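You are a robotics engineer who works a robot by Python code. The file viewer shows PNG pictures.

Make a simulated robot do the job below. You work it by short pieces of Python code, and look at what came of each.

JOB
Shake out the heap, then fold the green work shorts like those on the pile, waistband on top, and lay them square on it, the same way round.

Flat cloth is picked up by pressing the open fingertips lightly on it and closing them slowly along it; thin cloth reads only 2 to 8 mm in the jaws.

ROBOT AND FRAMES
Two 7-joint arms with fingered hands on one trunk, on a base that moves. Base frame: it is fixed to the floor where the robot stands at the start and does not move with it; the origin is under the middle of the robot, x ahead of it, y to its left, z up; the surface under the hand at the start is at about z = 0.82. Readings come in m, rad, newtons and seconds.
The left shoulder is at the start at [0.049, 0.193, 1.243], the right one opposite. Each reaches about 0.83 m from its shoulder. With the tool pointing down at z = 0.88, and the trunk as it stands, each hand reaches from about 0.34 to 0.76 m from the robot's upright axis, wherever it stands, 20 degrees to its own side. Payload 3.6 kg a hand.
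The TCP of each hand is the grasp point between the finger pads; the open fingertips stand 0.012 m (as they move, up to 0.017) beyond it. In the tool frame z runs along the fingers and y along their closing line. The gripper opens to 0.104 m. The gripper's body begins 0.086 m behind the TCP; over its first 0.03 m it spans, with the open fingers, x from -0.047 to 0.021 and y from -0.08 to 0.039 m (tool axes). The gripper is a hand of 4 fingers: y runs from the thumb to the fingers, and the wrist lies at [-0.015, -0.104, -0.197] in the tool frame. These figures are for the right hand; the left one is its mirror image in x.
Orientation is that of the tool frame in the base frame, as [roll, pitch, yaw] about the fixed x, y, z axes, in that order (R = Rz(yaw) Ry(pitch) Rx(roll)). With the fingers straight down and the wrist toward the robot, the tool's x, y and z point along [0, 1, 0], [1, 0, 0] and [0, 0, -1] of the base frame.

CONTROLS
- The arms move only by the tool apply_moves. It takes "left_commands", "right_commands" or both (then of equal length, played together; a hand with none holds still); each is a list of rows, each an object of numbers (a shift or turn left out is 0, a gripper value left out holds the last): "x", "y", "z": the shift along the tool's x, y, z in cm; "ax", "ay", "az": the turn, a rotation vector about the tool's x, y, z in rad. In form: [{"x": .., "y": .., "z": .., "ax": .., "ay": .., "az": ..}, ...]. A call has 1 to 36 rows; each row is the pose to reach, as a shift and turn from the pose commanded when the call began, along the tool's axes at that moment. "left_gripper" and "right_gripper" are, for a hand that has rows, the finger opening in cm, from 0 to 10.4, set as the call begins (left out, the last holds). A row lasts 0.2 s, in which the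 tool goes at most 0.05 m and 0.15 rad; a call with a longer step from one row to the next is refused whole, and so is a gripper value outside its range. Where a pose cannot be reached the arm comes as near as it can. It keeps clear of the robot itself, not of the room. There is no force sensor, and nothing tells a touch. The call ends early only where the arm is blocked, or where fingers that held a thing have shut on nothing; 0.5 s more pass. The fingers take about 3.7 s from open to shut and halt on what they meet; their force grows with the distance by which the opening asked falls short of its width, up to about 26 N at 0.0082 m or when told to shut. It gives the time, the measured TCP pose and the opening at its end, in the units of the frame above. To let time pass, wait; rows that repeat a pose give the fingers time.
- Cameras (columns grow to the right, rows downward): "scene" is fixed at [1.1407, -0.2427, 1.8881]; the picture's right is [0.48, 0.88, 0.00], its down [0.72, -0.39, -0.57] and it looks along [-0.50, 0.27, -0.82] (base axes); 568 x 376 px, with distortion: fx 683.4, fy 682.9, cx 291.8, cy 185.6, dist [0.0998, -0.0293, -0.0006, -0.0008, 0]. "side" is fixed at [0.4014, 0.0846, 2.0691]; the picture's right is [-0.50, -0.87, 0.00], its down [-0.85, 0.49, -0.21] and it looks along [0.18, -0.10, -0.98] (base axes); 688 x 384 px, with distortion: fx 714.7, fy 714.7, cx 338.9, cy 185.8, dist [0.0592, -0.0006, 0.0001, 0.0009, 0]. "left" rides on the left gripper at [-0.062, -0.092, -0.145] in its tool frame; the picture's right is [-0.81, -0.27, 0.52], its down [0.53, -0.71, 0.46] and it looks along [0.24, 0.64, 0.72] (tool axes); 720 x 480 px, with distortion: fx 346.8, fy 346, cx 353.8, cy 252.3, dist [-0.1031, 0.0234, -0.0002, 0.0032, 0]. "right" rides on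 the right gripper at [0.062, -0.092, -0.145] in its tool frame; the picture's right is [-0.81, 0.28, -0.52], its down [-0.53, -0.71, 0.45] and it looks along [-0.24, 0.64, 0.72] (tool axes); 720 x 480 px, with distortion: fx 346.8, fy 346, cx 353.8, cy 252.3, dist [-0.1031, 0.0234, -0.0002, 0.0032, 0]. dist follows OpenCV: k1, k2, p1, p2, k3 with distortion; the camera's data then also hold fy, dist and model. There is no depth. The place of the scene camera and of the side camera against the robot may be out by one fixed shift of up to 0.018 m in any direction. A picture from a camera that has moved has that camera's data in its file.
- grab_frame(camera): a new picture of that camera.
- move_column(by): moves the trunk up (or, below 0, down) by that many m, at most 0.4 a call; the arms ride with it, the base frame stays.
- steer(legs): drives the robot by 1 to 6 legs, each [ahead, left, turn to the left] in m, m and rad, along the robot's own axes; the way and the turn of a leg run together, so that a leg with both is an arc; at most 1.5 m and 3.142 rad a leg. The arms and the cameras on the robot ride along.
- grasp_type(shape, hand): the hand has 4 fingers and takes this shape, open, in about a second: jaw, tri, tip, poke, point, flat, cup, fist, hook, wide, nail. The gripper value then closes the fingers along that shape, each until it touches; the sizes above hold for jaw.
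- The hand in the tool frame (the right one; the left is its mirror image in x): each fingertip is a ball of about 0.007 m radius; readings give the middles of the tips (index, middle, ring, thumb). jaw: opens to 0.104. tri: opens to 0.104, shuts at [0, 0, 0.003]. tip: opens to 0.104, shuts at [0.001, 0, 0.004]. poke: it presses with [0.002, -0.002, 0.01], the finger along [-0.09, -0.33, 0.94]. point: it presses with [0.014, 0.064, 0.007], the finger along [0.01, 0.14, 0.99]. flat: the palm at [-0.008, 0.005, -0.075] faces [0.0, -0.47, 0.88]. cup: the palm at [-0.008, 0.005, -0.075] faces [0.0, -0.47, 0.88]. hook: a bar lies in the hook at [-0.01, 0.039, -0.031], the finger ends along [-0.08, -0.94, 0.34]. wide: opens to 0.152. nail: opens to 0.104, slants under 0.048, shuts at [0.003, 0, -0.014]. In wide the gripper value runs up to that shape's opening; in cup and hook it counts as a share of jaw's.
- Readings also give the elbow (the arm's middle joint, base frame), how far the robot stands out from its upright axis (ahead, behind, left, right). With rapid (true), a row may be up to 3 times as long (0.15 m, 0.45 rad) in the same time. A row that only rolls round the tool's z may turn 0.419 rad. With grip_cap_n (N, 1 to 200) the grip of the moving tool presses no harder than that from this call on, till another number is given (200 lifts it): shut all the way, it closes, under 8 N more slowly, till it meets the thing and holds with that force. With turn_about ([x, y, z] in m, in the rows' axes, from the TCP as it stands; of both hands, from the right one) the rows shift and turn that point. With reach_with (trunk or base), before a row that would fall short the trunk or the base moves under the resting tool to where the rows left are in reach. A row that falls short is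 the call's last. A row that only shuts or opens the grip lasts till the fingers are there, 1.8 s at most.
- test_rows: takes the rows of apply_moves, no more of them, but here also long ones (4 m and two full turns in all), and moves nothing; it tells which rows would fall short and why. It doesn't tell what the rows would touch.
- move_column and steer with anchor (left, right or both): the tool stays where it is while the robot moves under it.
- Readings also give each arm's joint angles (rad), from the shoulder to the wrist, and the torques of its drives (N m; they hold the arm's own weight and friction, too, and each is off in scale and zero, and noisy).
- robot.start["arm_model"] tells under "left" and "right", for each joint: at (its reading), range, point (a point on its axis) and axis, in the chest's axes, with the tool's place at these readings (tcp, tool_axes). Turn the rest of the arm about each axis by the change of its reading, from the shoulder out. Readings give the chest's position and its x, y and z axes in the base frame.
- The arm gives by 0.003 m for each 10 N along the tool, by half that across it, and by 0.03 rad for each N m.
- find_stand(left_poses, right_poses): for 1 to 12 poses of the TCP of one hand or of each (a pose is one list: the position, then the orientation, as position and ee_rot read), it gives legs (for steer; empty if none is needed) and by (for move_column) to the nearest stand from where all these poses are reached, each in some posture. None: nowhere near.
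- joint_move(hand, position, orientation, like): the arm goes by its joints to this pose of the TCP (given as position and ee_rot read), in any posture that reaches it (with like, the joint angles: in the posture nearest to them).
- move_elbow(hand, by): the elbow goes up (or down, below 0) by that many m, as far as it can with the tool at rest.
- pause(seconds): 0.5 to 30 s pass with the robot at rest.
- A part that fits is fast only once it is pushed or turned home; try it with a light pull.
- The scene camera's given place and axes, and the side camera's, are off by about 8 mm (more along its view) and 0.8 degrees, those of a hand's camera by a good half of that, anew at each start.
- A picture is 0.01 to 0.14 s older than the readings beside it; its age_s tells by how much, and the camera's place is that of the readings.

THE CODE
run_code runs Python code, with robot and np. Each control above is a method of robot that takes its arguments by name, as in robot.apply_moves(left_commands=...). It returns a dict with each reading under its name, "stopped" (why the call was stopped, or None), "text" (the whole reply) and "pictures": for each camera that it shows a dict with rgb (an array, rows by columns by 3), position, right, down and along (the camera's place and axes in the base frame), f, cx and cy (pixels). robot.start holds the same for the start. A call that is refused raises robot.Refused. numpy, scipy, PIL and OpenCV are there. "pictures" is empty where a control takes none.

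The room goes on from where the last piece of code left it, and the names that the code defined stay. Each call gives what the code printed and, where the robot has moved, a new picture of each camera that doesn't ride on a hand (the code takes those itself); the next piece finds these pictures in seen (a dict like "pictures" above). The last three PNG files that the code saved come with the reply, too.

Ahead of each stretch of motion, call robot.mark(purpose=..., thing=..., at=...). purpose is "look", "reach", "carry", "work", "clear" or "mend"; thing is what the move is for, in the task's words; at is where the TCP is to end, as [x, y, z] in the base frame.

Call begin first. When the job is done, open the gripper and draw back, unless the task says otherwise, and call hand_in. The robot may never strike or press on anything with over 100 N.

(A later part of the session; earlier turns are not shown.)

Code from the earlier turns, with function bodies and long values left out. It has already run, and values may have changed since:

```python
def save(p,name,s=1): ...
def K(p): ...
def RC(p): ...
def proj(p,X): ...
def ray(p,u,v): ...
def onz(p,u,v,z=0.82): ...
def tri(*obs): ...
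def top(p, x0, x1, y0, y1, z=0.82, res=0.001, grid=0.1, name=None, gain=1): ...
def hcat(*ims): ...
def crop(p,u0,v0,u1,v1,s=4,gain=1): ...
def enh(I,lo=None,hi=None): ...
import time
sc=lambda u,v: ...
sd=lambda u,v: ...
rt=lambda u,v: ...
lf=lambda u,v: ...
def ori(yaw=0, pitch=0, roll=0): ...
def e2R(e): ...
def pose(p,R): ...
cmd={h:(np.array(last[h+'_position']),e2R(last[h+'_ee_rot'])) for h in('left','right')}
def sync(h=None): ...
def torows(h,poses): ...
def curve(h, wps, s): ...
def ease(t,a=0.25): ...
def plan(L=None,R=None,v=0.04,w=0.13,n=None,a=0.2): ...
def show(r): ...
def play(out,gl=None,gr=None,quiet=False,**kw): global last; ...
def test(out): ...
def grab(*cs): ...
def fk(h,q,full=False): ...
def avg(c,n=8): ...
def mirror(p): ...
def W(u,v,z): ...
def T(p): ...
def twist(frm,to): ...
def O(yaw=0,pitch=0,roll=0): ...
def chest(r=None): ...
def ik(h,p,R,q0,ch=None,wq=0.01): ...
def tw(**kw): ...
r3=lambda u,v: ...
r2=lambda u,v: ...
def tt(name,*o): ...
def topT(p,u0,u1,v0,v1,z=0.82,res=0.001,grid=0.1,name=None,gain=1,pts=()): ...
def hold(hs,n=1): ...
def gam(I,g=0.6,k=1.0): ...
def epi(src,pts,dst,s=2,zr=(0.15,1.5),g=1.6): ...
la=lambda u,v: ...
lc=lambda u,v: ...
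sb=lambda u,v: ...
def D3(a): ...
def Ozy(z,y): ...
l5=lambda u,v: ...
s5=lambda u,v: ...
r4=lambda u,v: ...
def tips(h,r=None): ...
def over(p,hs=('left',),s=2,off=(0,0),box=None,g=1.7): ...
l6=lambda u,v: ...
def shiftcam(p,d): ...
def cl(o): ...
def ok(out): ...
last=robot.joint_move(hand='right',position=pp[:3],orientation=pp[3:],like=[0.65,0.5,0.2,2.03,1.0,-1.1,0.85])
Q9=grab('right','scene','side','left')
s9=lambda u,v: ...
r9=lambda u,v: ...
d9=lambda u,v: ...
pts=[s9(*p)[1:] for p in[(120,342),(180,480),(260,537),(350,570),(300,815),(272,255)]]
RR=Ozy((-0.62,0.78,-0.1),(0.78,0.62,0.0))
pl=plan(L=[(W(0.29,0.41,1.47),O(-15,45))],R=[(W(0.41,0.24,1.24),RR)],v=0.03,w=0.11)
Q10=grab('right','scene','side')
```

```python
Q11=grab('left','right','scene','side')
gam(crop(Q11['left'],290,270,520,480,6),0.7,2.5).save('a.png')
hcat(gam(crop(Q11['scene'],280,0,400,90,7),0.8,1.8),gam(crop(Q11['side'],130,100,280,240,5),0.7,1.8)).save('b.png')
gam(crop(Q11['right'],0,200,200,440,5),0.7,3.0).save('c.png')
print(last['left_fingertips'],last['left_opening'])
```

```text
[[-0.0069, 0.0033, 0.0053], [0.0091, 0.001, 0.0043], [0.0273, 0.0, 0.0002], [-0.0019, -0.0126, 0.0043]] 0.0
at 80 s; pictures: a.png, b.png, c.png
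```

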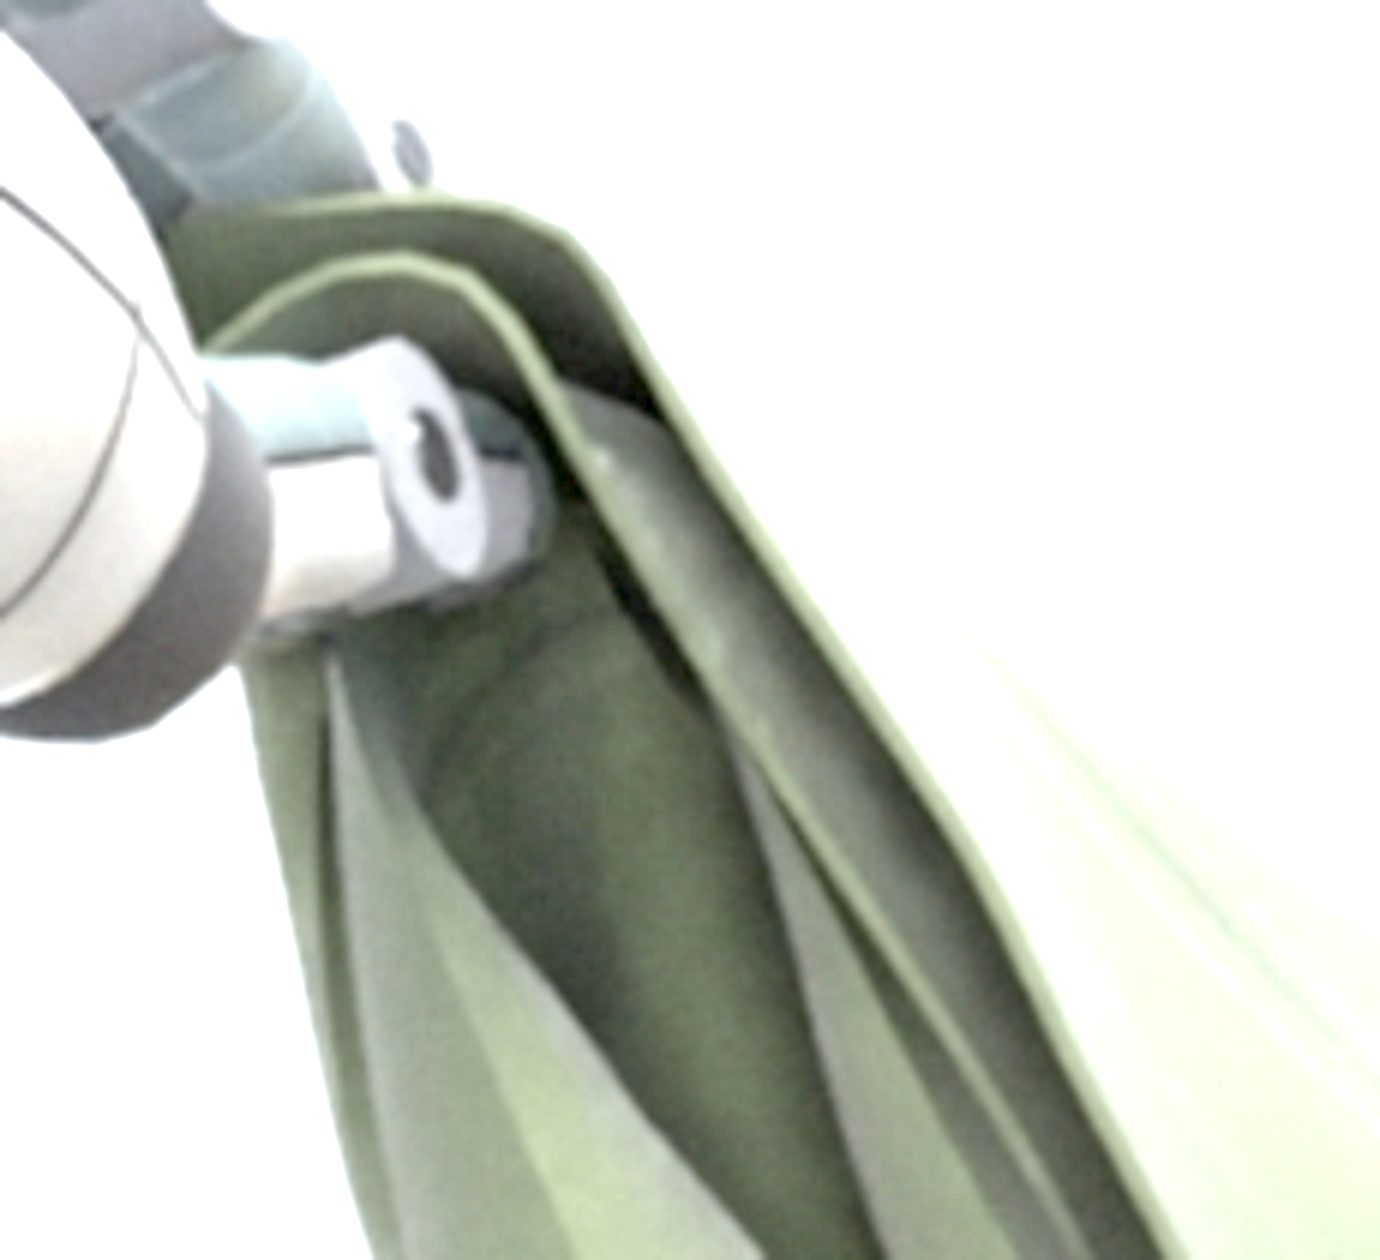

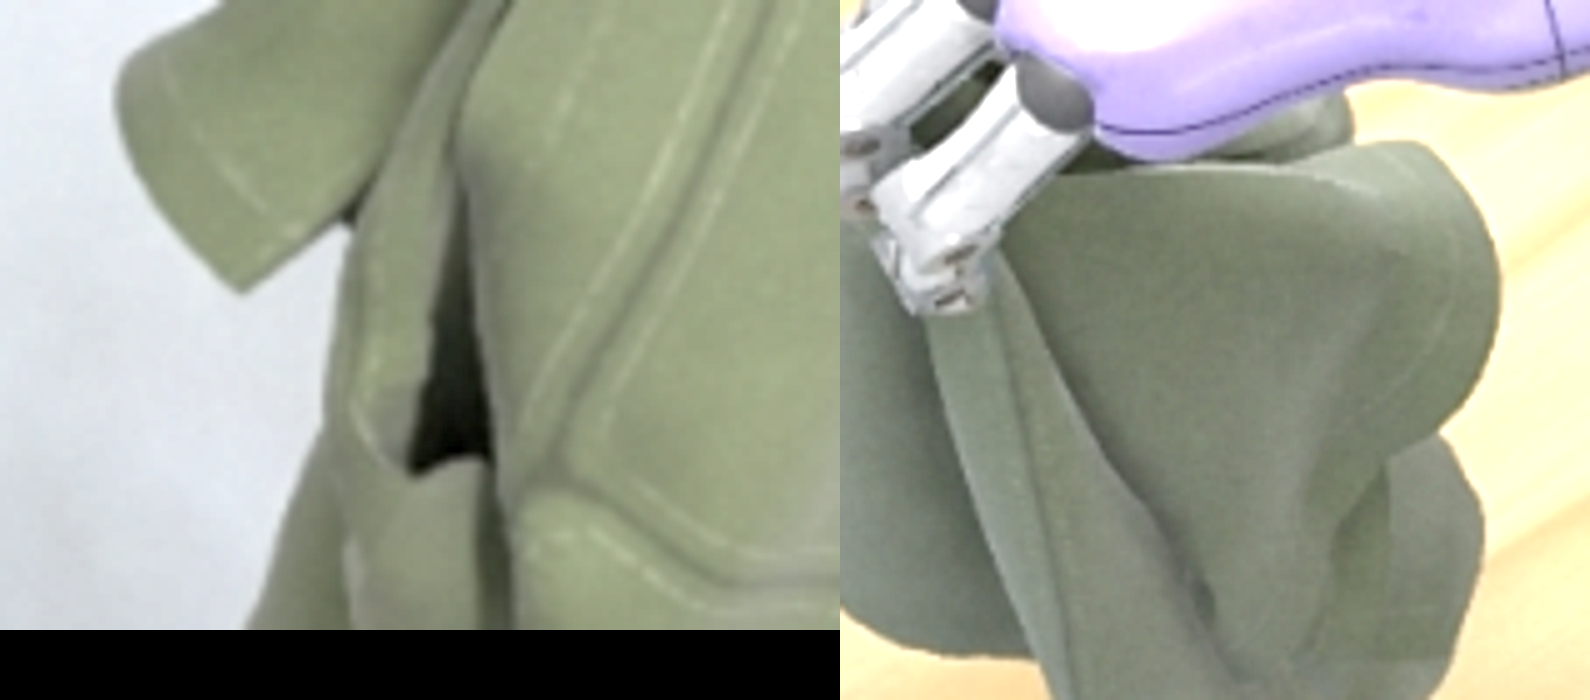

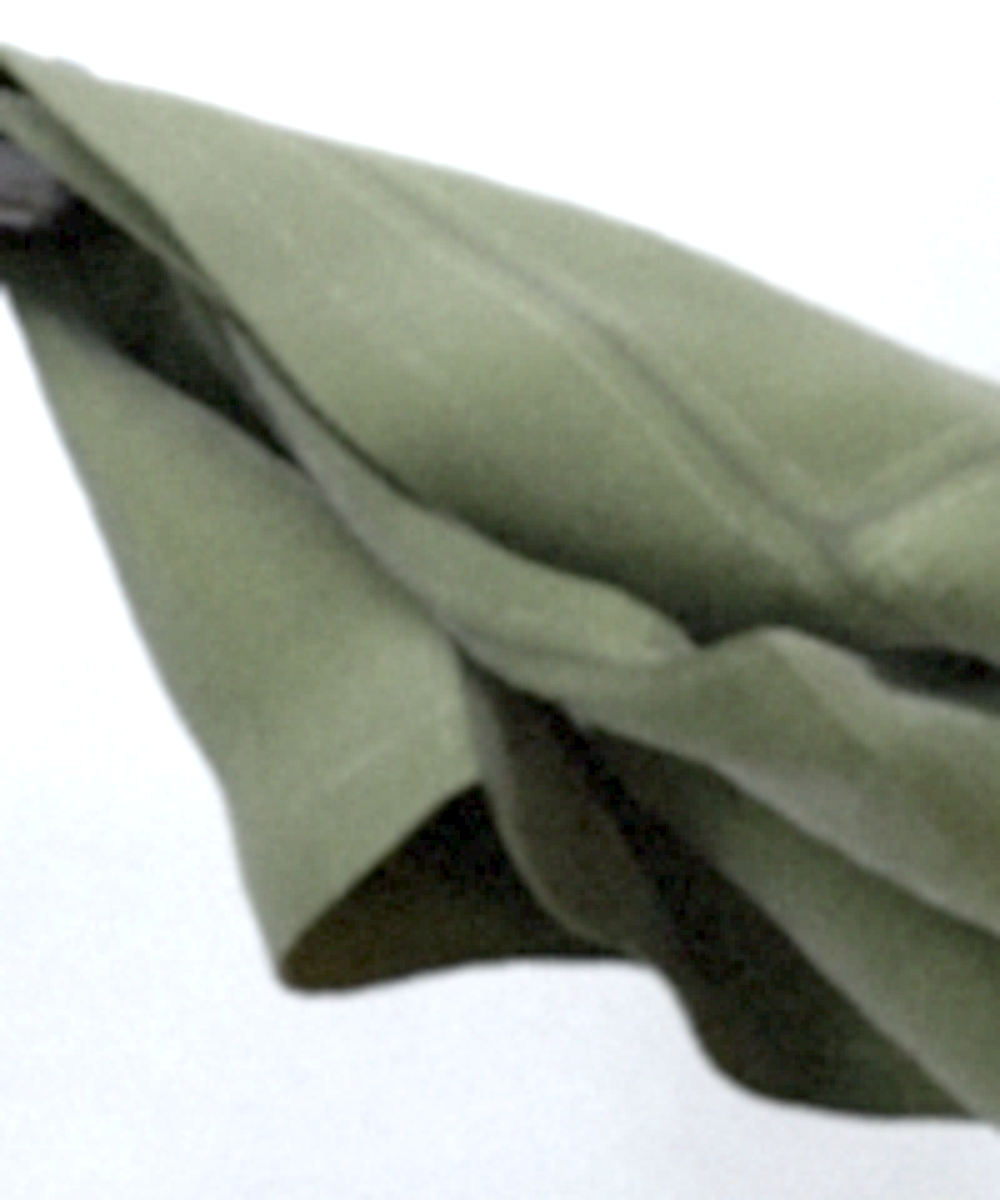

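```python
s11=lambda u,v:(Q11['scene'],280+u/7-0.43,v/7-0.43)
r11=lambda u,v:(Q11['right'],u/5-0.4,200+v/5-0.4)
d11=lambda u,v:(Q11['side'],130+(u-840)/5-0.4,100+v/5-0.4)
tt('hem at seam',s11(240,293),r11(480,790))
tt('hem left fold',s11(120,85),r11(283,980))
tt('hem left fold',s11(120,85),r11(283,980),d11(1480,220))
tt('junction',s11(555,470),r11(835,545))
tt('crumple',s11(410,470),r11(692,655))
tt('crumple2',s11(490,460),r11(775,630))
print([T(p) for p in tips('left')])
I=epi(Q11['right'],[r11(*p)[1:] for p in[(480,790),(283,980),(650,962),(800,1105),(560,910)]],Q11['side'],s=5,zr=(0.25,0.5)); I.crop((600,450,1500,1300)).save('a.png')
I=over(Q11['right'],('right',),s=4,box=(260,200,460,460),g=2.2);I.save('b.png')
```

```text
hem at seam [0.279 0.327 1.34 ] [3.1 3.1]
hem left fold [0.237 0.333 1.348] [2.6 2.6]
hem left fold [0.245 0.331 1.352] [1.8 8.6 9.3]
junction [0.324 0.36  1.319] [3.8 3.8]
crumple [0.311 0.336 1.325] [7.1 7.1]
crumple2 [0.312 0.353 1.319] [6.2 6.2]
[array([0.298, 0.414, 1.469]), array([0.281, 0.416, 1.468]), array([0.263, 0.417, 1.47 ]), array([0.29 , 0.403, 1.458])]
at 80 s; pictures: a.png, b.png
```

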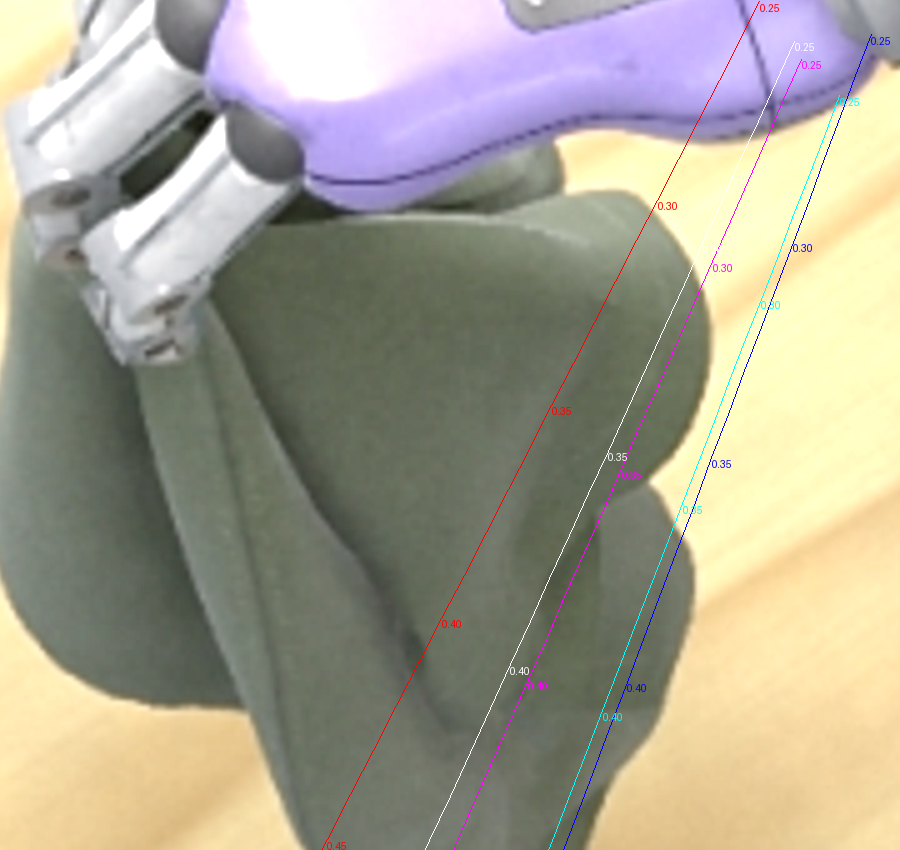

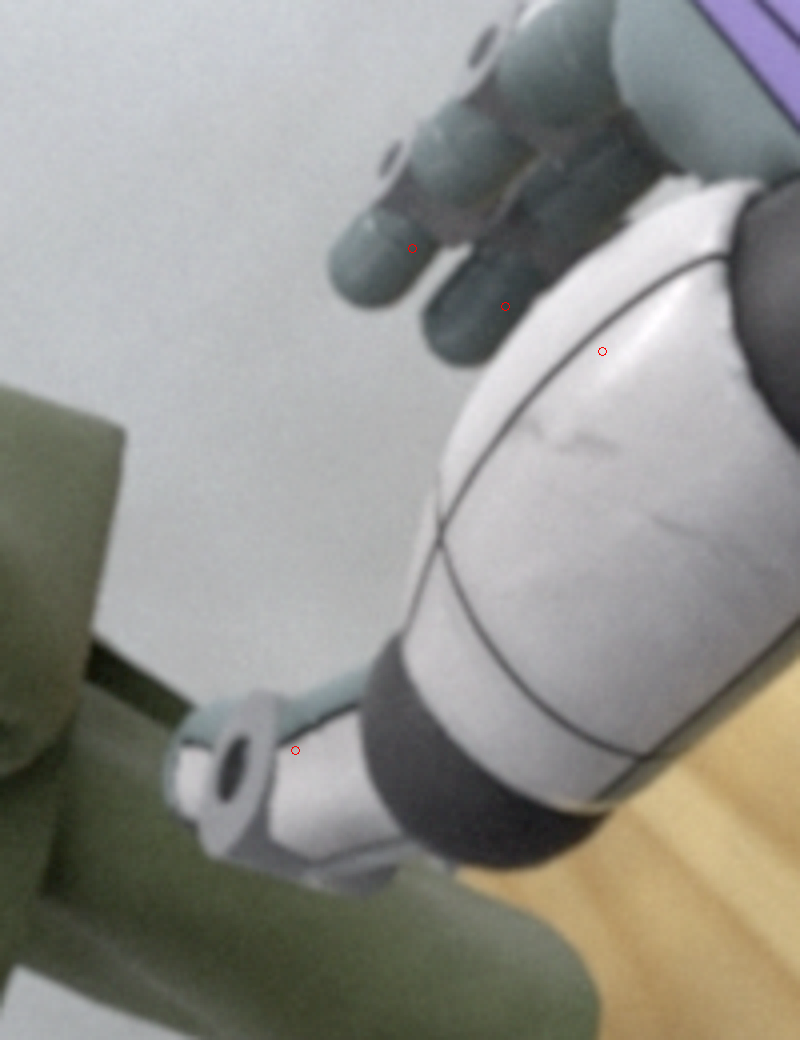

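```python
RR=Ozy((-0.6,0.76,0.25),(0.78,0.62,0.0))
pl=plan(R=[(W(0.305,0.275,1.328),RR),(W(0.252,0.342,1.352),RR)],v=0.025)
q,e1,e2=ik('right',*pl['right'][-1],np.array(last['right_joint angles']));print(q,e1,e2)
def arm(h,q): return np.array([T(chest()[0]+chest()[1]@p) for p in fk(h,q,True)[2]])[3:]
print(arm('right',q)); print(arm('left',np.array(last['left_joint angles'])))
print('cams',T(pl['right'][-1][0]+RR@np.array([0.062,-0.092,-0.145])),T(Q11['left']['position']))
if ok(pl):
    robot.mark(purpose='mend',thing='leg of the shorts caught under the left thumb',at=list(map(float,pl['right'][-1][0])))
    play(pl,gr=6.8)
    Q12=grab('left','right')
    gam(crop(Q12['right'],120,150,520,480,3),0.7,2.6).save('a.png'); gam(crop(Q12['left'],200,200,720,480,2),0.7,2).save('b.png')
```

```text
[ 1.364 -0.175 -0.682  1.571 -0.648 -1.093  2.5  ] 7.55917615566173e-06 1.990539705982941e-05
[[0.471 0.014 1.098]
 [0.408 0.068 1.148]
 [0.286 0.13  1.288]
 [0.286 0.184 1.299]]
[[0.085 0.025 1.356]
 [0.114 0.097 1.414]
 [0.22  0.207 1.536]
 [0.234 0.26  1.528]]
cams [0.276 0.163 1.376] [0.307 0.232 1.507]
t=82.7 stopped: None
  left [0.643 0.137 1.47 ] err [-0.8 -0.4  0.2] rot err 0.003 open 0.0 q [ 2.27  0.32 -1.08  1.02  0.91 -0.94  0.49]
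  right [0.612 0.065 1.353] err [-0.3 -1.1  0.8] rot err 0.003 open 0.0655 q [ 1.51 -0.02 -0.89  1.58 -0.52 -1.22  2.7 ]
at 83 s; pictures: scene, side, a.png, b.png
```

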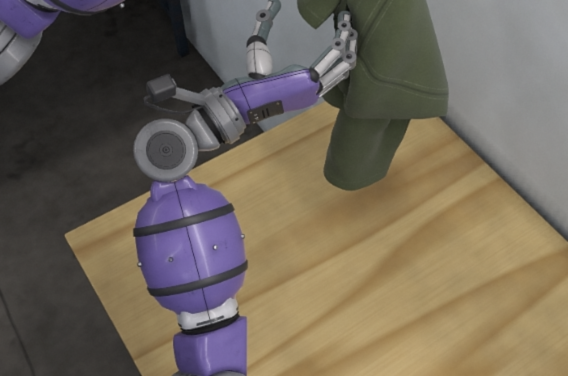

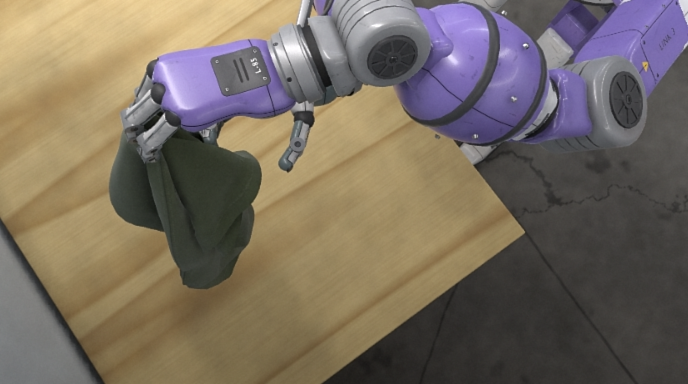

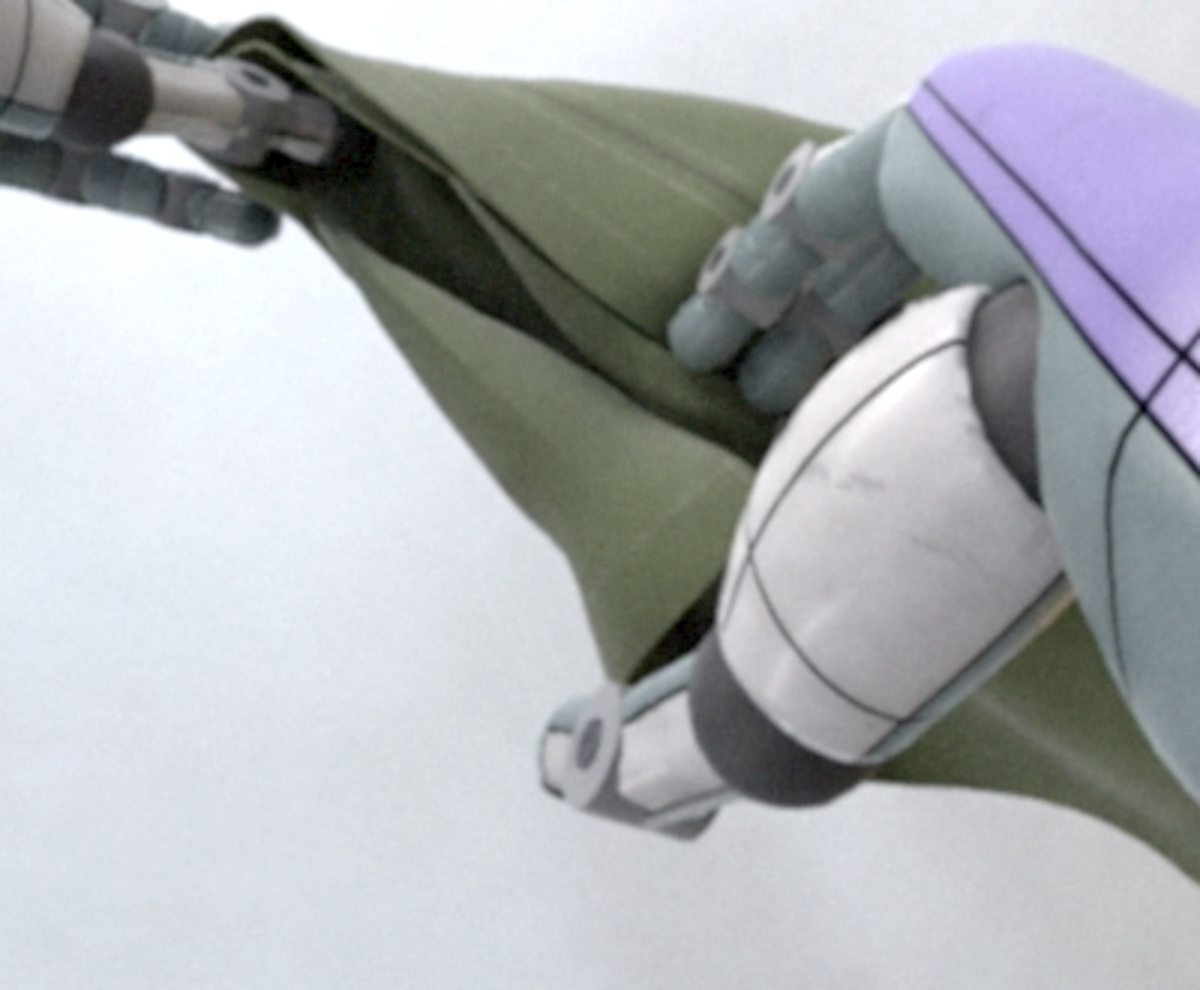

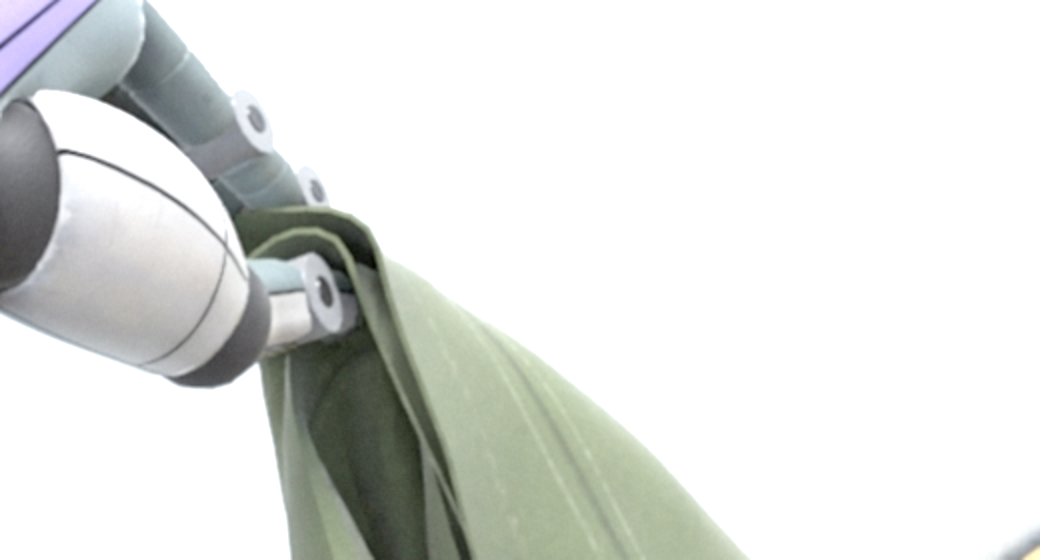

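```python
p=cmd['right'][0]+RR@np.array([0.002,-0.011,0.002])
play(plan(R=[(p,RR)],n=4),gr=4.6)
Q12=grab('left','right','scene')
gam(crop(Q12['right'],120,150,520,480,3),0.7,2.6).save('a.png'); gam(crop(Q12['scene'],230,0,420,130,6),0.8,1.7).save('b.png')
```

```text
t=86.0 stopped: None
  left [0.643 0.136 1.47 ] err [-0.1 -0.6  0.5] rot err 0.003 open 0.0 q [ 2.26  0.32 -1.08  1.02  0.91 -0.94  0.49]
  right [0.604 0.058 1.355] err [ 0.4 -1.1  0.6] rot err 0.004 open 0.0413 q [ 1.56 -0.02 -0.95  1.57 -0.49 -1.26  2.75]
at 87 s; pictures: scene, side, a.png, b.png
```

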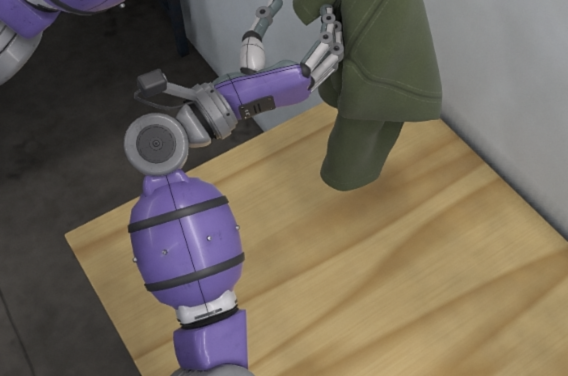

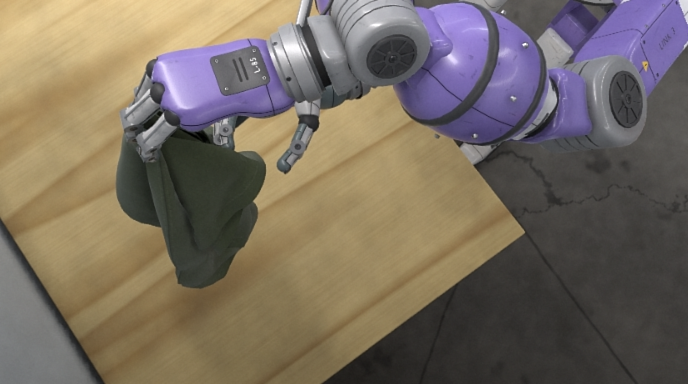

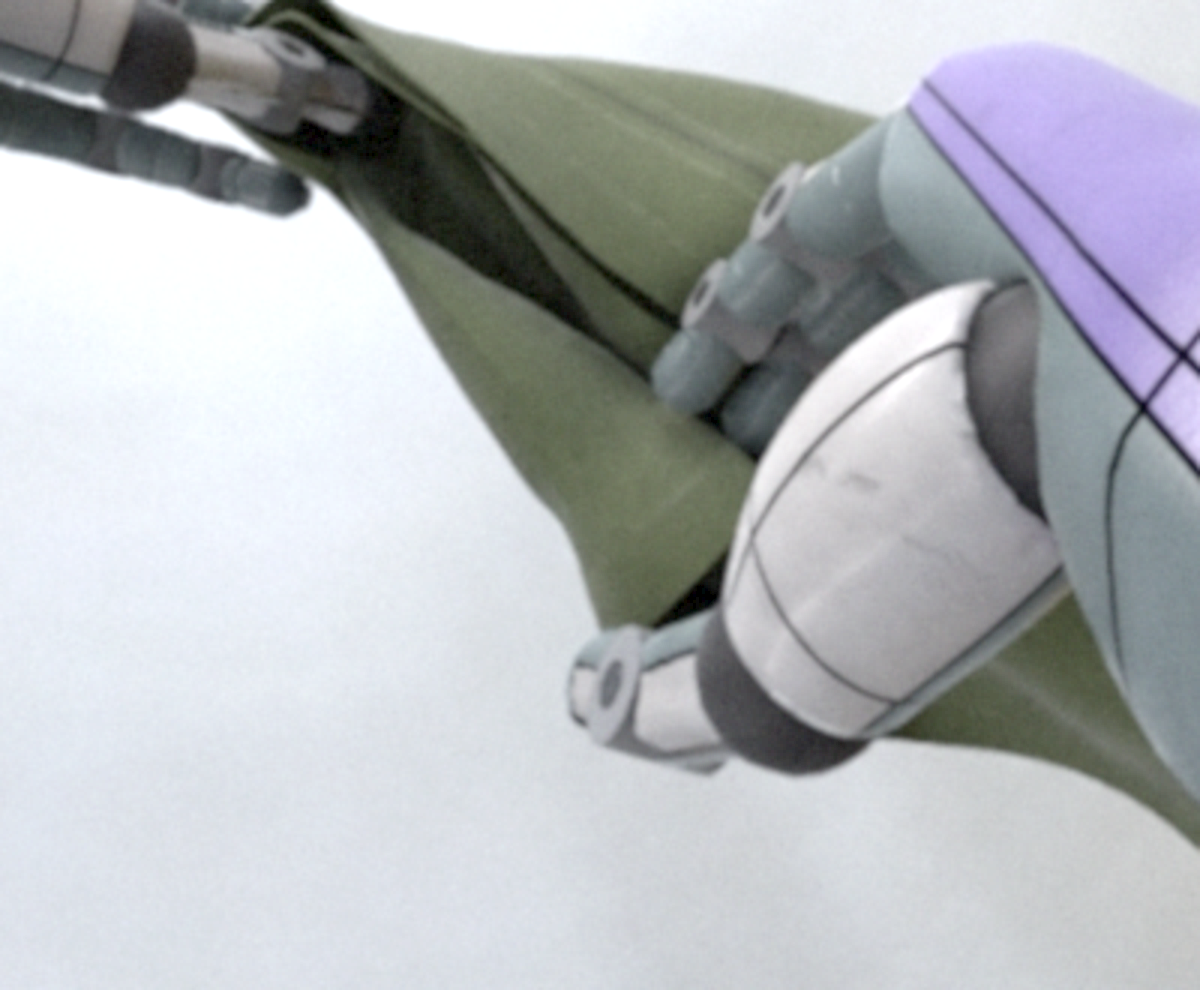

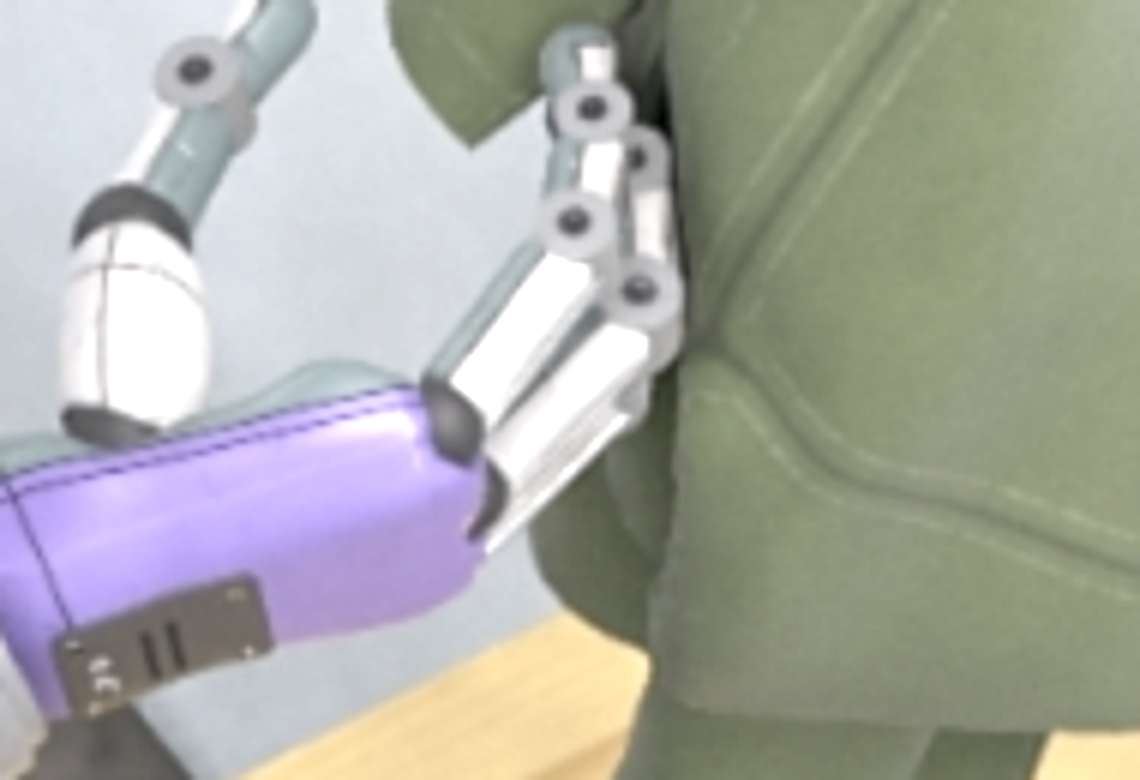

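```python
p=cmd['right'][0]+RR@np.array([0.004,-0.002,0.016])
pl=plan(R=[(p,RR)],n=3); pl['right']+= [pl['right'][-1]]*7
play(pl,gr=0)
print(last['right_fingertips'])
Q12=grab('left','right','scene')
gam(crop(Q12['right'],120,150,520,480,3),0.7,2.6).save('a.png'); gam(crop(Q12['scene'],230,0,420,130,6),0.8,1.7).save('b.png')
print(last['left_joint torques'],last['right_joint torques'])
```

```text
t=90.0 stopped: None
  left [0.643 0.137 1.47 ] err [ 0.  -0.4  0.2] rot err 0.002 open 0.0 q [ 2.27  0.32 -1.08  1.02  0.91 -0.94  0.49]
  right [0.592 0.067 1.363] err [-0.1 -1.5  0.6] rot err 0.004 open 0.0 q [ 1.64 -0.03 -1.    1.49 -0.45 -1.26  2.81]
[[0.0064, 0.0029, 0.0034], [-0.0114, 0.0006, 0.0039], [-0.0271, 0.0006, 0.0002], [-0.0019, 0.0009, 0.0023]]
[17.34, -0.44, 7.37, -0.16, -0.53, 0.88, 0.22] [16.68, -1.99, 5.42, 3.19, -0.89, 0.49, -0.05]
at 90 s; pictures: scene, side, a.png, b.png
```

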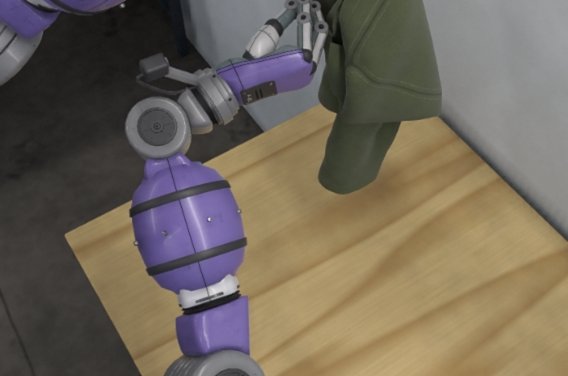

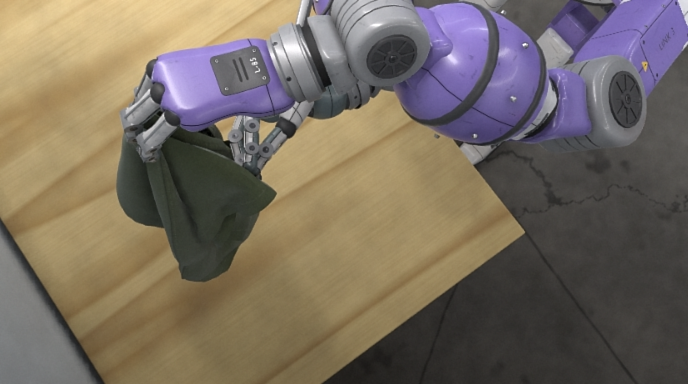

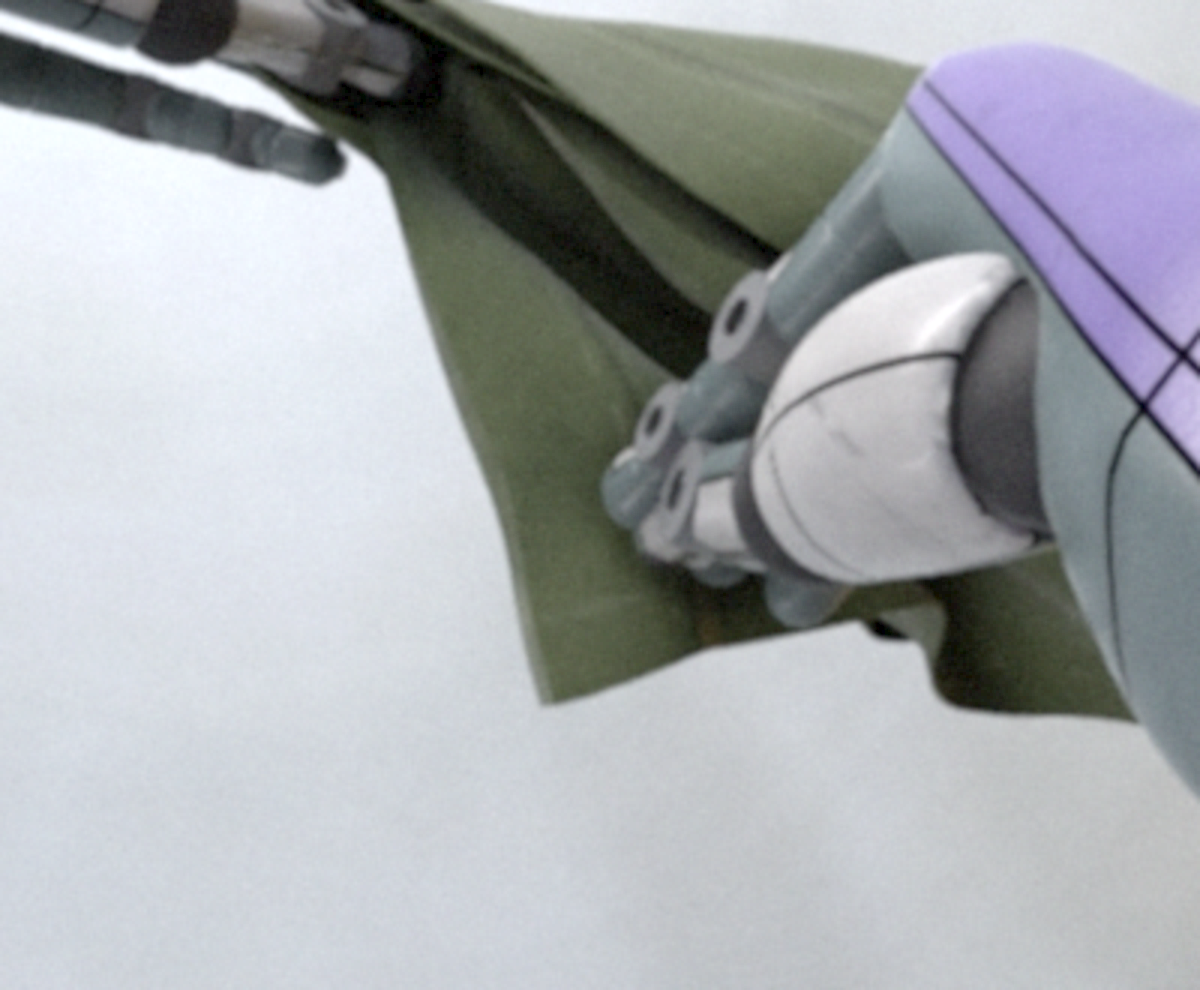

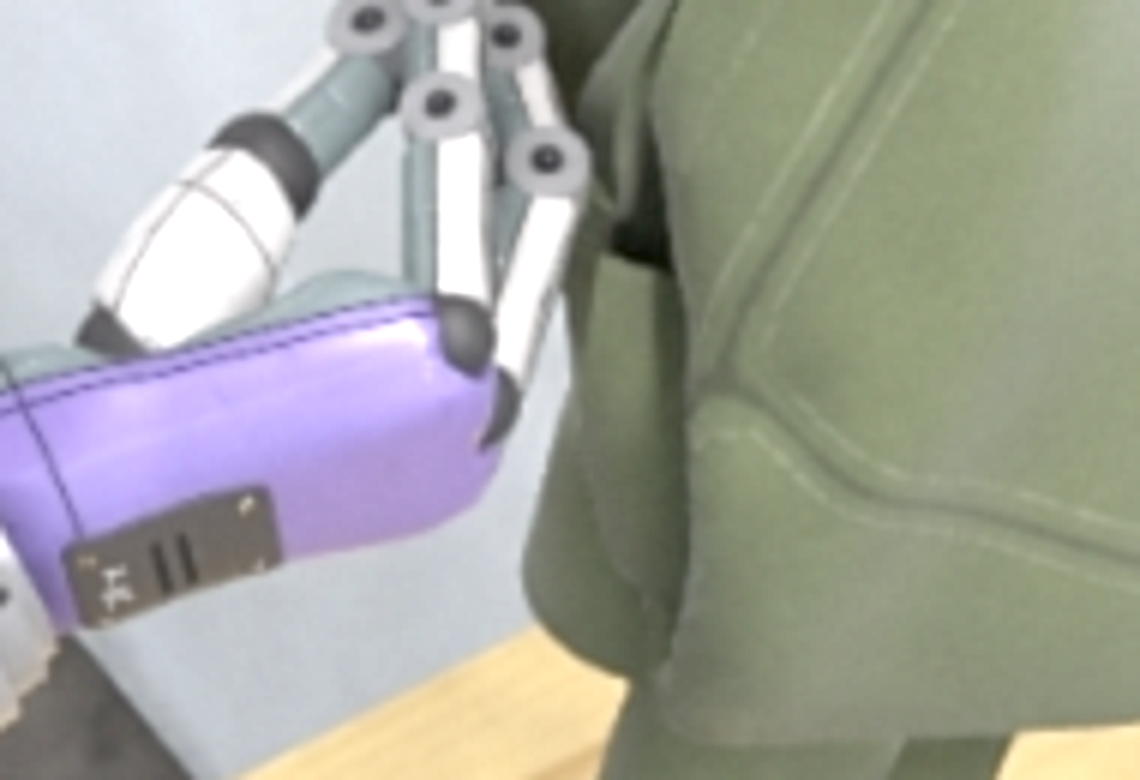

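```python
Lw=[(W(0.33,0.43,1.42),O(-20,45)),(W(0.43,0.43,1.27),O(-30,45)),(W(0.36,0.35,1.08),O(-40,45)),(W(0.22,0.22,0.875),O(-48,45))]
Rw=[(W(0.40,0.22,1.30),RR),(W(0.62,0.20,1.2),O(45,35,30)),(W(0.70,0.20,1.14),O(40,20,10)),(W(0.70,0.20,1.10),O(40,10,0))]
pl=plan(L=Lw,R=Rw,v=0.04,w=0.13);print(len(pl['left']),ok(pl))
qL=np.array(last['left_joint angles']);qR=np.array(last['right_joint angles'])
for i in range(0,len(pl['left']),3):
    qL,e,_=ik('left',*pl['left'][i],qL);qR,e2,_=ik('right',*pl['right'][i],qR)
    print(i,T(pl['left'][i][0]),T(pl['right'][i][0]),'Lelb,wr',arm('left',qL)[[0,2]].ravel(),'Rwr',arm('right',qR)[2],round(e,3),round(e2,3))
print(qL,qR)
```

```text
38 True
0 [0.29  0.41  1.469] [0.234 0.345 1.362] Lelb,wr [0.086 0.025 1.356 0.22  0.208 1.535] Rwr [0.268 0.133 1.298] 0.0 0.0
3 [0.297 0.415 1.461] [0.267 0.315 1.35 ] Lelb,wr [0.089 0.028 1.352 0.224 0.214 1.527] Rwr [0.301 0.103 1.286] 0.0 0.0
6 [0.313 0.424 1.443] [0.336 0.253 1.325] Lelb,wr [0.096 0.033 1.342 0.233 0.226 1.508] Rwr [0.37  0.042 1.261] 0.0 0.0
9 [0.335 0.43  1.414] [0.415 0.219 1.294] Lelb,wr [0.1   0.039 1.325 0.246 0.236 1.479] Rwr [0.462 0.009 1.231] 0.0 0.0
12 [0.365 0.431 1.384] [0.478 0.213 1.269] Lelb,wr [0.108 0.045 1.309 0.268 0.241 1.45 ] Rwr [0.585 0.022 1.221] 0.0 0.0
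15 [0.397 0.431 1.353] [0.532 0.208 1.246] Lelb,wr [0.12  0.05  1.292 0.292 0.245 1.418] Rwr [0.686 0.046 1.233] 0.0 0.0
18 [0.422 0.43  1.313] [0.58  0.203 1.222] Lelb,wr [0.126 0.053 1.269 0.309 0.249 1.379] Rwr [0.762 0.077 1.257] 0.0 0.0
21 [0.429 0.429 1.26 ] [0.627 0.2   1.196] Lelb,wr [0.118 0.053 1.236 0.307 0.254 1.326] Rwr [0.81  0.104 1.282] 0.0 0.0
24 [0.395 0.388 1.157] [0.682 0.199 1.161] Lelb,wr [0.054 0.027 1.163 0.256 0.225 1.222] Rwr [0.841 0.101 1.284] 0.0 0.0
27 [0.345 0.335 1.051] [0.7   0.2   1.133] Lelb,wr [-0.005 -0.026  1.11   0.194  0.184  1.117] Rwr [0.833 0.1   1.282] 0.0 0.0
30 [0.291 0.283 0.963] [0.7   0.2   1.114] Lelb,wr [-0.047 -0.08   1.087  0.131  0.141  1.028] Rwr [0.818 0.102 1.277] 0.0 0.0
33 [0.244 0.241 0.903] [0.7   0.2   1.103] Lelb,wr [-0.069 -0.114  1.083  0.078  0.106  0.968] Rwr [0.806 0.104 1.275] 0.0 0.0
36 [0.222 0.221 0.877] [0.7 0.2 1.1] Lelb,wr [-0.077 -0.128  1.083  0.053  0.09   0.942] Rwr [0.8   0.105 1.276] 0.0 0.0
[ 1.008  0.942 -1.26   1.546  0.463  0.369  0.511] [ 1.501  1.406 -0.971  1.695 -1.252  1.008  2.642]
at 94 s; pictures: scene, side
```

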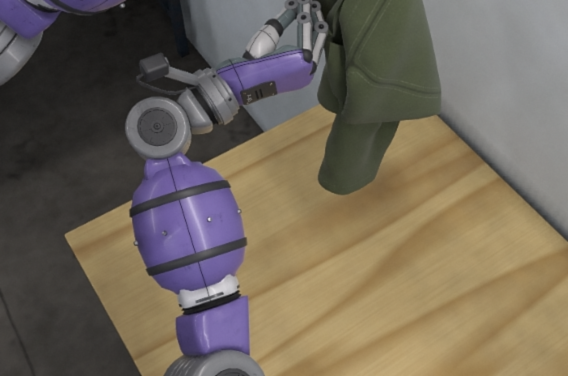

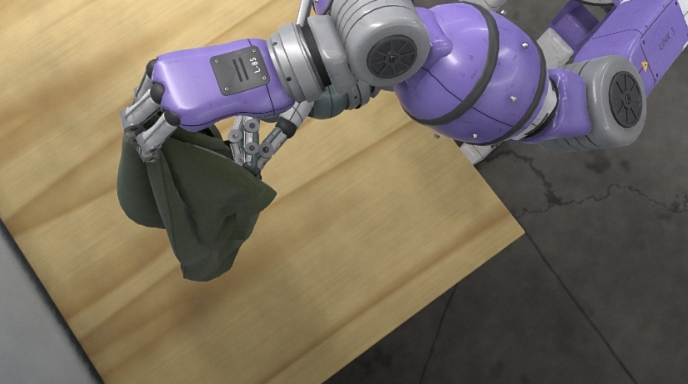

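```python
Lw=[(W(0.32,0.43,1.43),O(-20,45)),(W(0.44,0.44,1.27),O(-30,45)),(W(0.37,0.36,1.08),O(-40,43)),(W(0.21,0.22,0.872),O(-45,40))]
Rw=[(W(0.40,0.24,1.30),O(20,62,62)),(W(0.58,0.24,1.2),O(5,40,25)),(W(0.68,0.22,1.14),O(5,18,8)),(W(0.70,0.20,1.10),O(10,8,0))]
pl=plan(L=Lw,R=Rw,v=0.04,w=0.13);print(len(pl['left']))
def sim(pl,step=3):
    q={h:np.array(last[h+'_joint angles']) for h in pl}
    N=len(next(iter(pl.values())))
    for i in list(range(0,N,step))+[N-1]:
        s=''
        for h in pl:
            q[h],e,e2=ik(h,*pl[h][i],q[h]); s+=' %s %s q%s e%.3f'%(h[0],T(pl[h][i][0]),np.round(q[h],1),e+e2*0.1)
        print(i,s)
sim(pl); print(ok(pl))
```

```text
30
0  l [0.29 0.41 1.47] q[ 2.3  0.3 -1.1  1.   0.9 -0.9  0.5] e0.000 r [0.235 0.344 1.362] q[ 1.6 -0.  -1.   1.5 -0.4 -1.3  2.8] e0.000
3  l [0.293 0.416 1.467] q[ 2.3  0.3 -1.1  1.   0.9 -0.9  0.4] e0.000 r [0.273 0.308 1.35 ] q[ 1.6  0.2 -1.   1.8 -0.3 -1.3  2.6] e0.000
6  l [0.309 0.426 1.445] q[ 2.2  0.3 -1.1  1.   1.  -0.9  0.4] e0.000 r [0.357 0.252 1.318] q[ 1.6  0.6 -1.   2.2 -0.1 -1.4  2.4] e0.000
9  l [0.354 0.435 1.396] q[ 2.1  0.2 -1.1  1.   0.9 -0.8  0.4] e0.000 r [0.458 0.238 1.271] q[ 1.6  1.  -1.   2.3  0.2 -1.1  2.1] e0.000
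12  l [0.434 0.44  1.297] q[ 2.   0.1 -1.1  1.   0.8 -0.6  0.5] e0.000 r [0.559 0.241 1.213] q[ 1.6  1.3 -1.1  2.3  0.4 -0.8  1.7] e0.000
15  l [0.424 0.421 1.196] q[ 1.7  0.3 -1.2  1.2  0.7 -0.5  0.5] e0.000 r [0.63  0.233 1.172] q[ 1.6  1.5 -1.2  2.2  0.9 -0.7  1.2] e0.000
18  l [0.376 0.366 1.092] q[ 1.5  0.5 -1.2  1.5  0.7 -0.4  0.5] e0.000 r [0.678 0.221 1.143] q[ 1.7  1.5 -1.1  2.   1.2 -0.8  0.7] e0.000
21  l [0.324 0.316 1.003] q[ 1.3  0.7 -1.2  1.6  0.6 -0.2  0.5] e0.000 r [0.691 0.213 1.122] q[ 1.7  1.5 -1.2  2.   1.3 -0.9  0.5] e0.000
24  l [0.261 0.262 0.923] q[ 1.1  0.9 -1.2  1.7  0.6  0.   0.5] e0.000 r [0.699 0.206 1.107] q[ 1.7  1.5 -1.2  2.   1.3 -0.9  0.5] e0.000
27  l [0.219 0.227 0.88 ] q[ 1.   1.  -1.3  1.6  0.5  0.2  0.5] e0.000 r [0.7   0.201 1.101] q[ 1.7  1.5 -1.2  2.   1.3 -1.   0.4] e0.000
29  l [0.21  0.22  0.872] q[ 1.   1.  -1.3  1.6  0.5  0.2  0.5] e0.000 r [0.7 0.2 1.1] q[ 1.7  1.5 -1.2  2.   1.3 -1.   0.4] e0.000
True
at 97 s; pictures: scene, side
```

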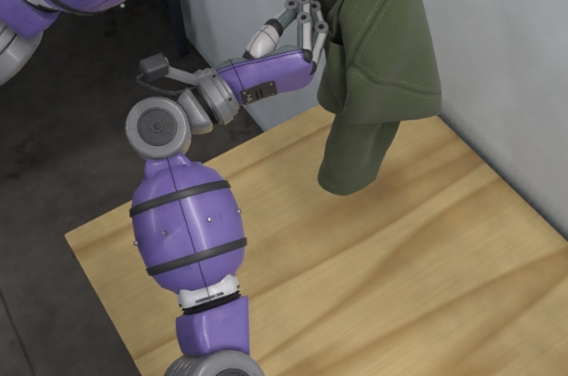

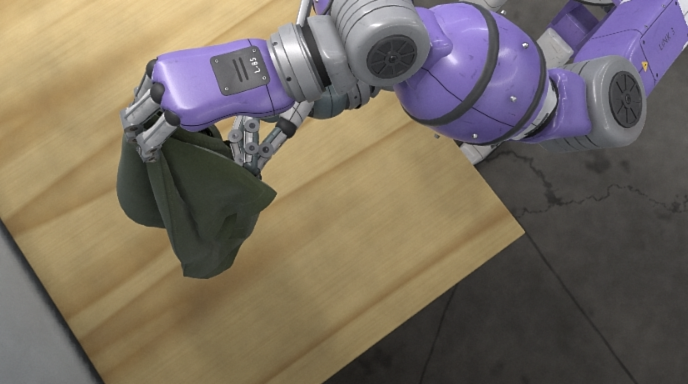

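```python
Lw=[(W(0.31,0.43,1.43),O(-17,45)),(W(0.38,0.46,1.27),O(-20,42)),(W(0.33,0.38,1.08),O(-22,38)),(W(0.22,0.22,0.870),O(-22,34))]
pl=plan(L=Lw,R=Rw,v=0.04,w=0.13); sim(pl,7)
if ok(pl):
    robot.mark(purpose='mend',thing='rest the shorts on the table to free the caught leg',at=list(map(float,Lw[-1][0])))
    play(pl,gr=7)
    Q13=grab('left','right','scene','side')
    gam(crop(Q13['left'],160,120,720,480,2),0.8,1.8).save('a.png')
    hcat(gam(crop(Q13['scene'],160,120,460,330,3),0.8,1.6),gam(crop(Q13['side'],120,60,400,300,3),0.8,1.6)).save('b.png')
    gam(crop(Q13['right'],0,0,720,480,2),0.7,2).save('c.png')
```

```text
0  l [0.29 0.41 1.47] q[ 2.3  0.3 -1.1  1.   0.9 -0.9  0.5] e0.000 r [0.235 0.344 1.362] q[ 1.6 -0.  -1.   1.5 -0.4 -1.3  2.8] e0.000
7  l [0.309 0.429 1.432] q[ 2.2  0.3 -1.1  1.   0.9 -0.9  0.5] e0.000 r [0.395 0.241 1.302] q[ 1.6  0.8 -1.1  2.3  0.1 -1.3  2.3] e0.000
14  l [0.374 0.451 1.22 ] q[ 1.8  0.3 -1.1  1.1  0.6 -0.7  0.7] e0.000 r [0.615 0.235 1.181] q[ 1.7  1.5 -1.2  2.2  0.7 -0.7  1.3] e0.000
21  l [0.289 0.319 0.984] q[ 1.1  0.6 -1.   1.8  0.1 -0.6  0.9] e0.000 r [0.693 0.212 1.118] q[ 1.7  1.5 -1.2  2.   1.3 -0.9  0.5] e0.000
28  l [0.22 0.22 0.87] q[ 0.6  0.8 -0.8  1.9 -0.2 -0.4  1.1] e0.000 r [0.7 0.2 1.1] q[ 1.7  1.5 -1.2  2.   1.3 -1.   0.4] e0.000
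28  l [0.22 0.22 0.87] q[ 0.6  0.8 -0.8  1.9 -0.2 -0.4  1.1] e0.000 r [0.7 0.2 1.1] q[ 1.7  1.5 -1.2  2.   1.3 -1.   0.4] e0.000
t=103.3 stopped: None
  left [ 0.594 -0.06   0.871] err [ 1.7 -0.7  0.5] rot err 0.002 open 0.0 q [ 0.76  0.87 -0.99  1.88 -0.37 -0.48  1.3 ]
  right [ 1.072 -0.032  1.1  ] err [ 0.1  0.6 -0.3] rot err 0.003 open 0.0689 q [ 1.63  1.45 -1.13  1.96  1.31 -0.98  0.4 ]
at 104 s; pictures: scene, side, a.png, b.png, c.png
```

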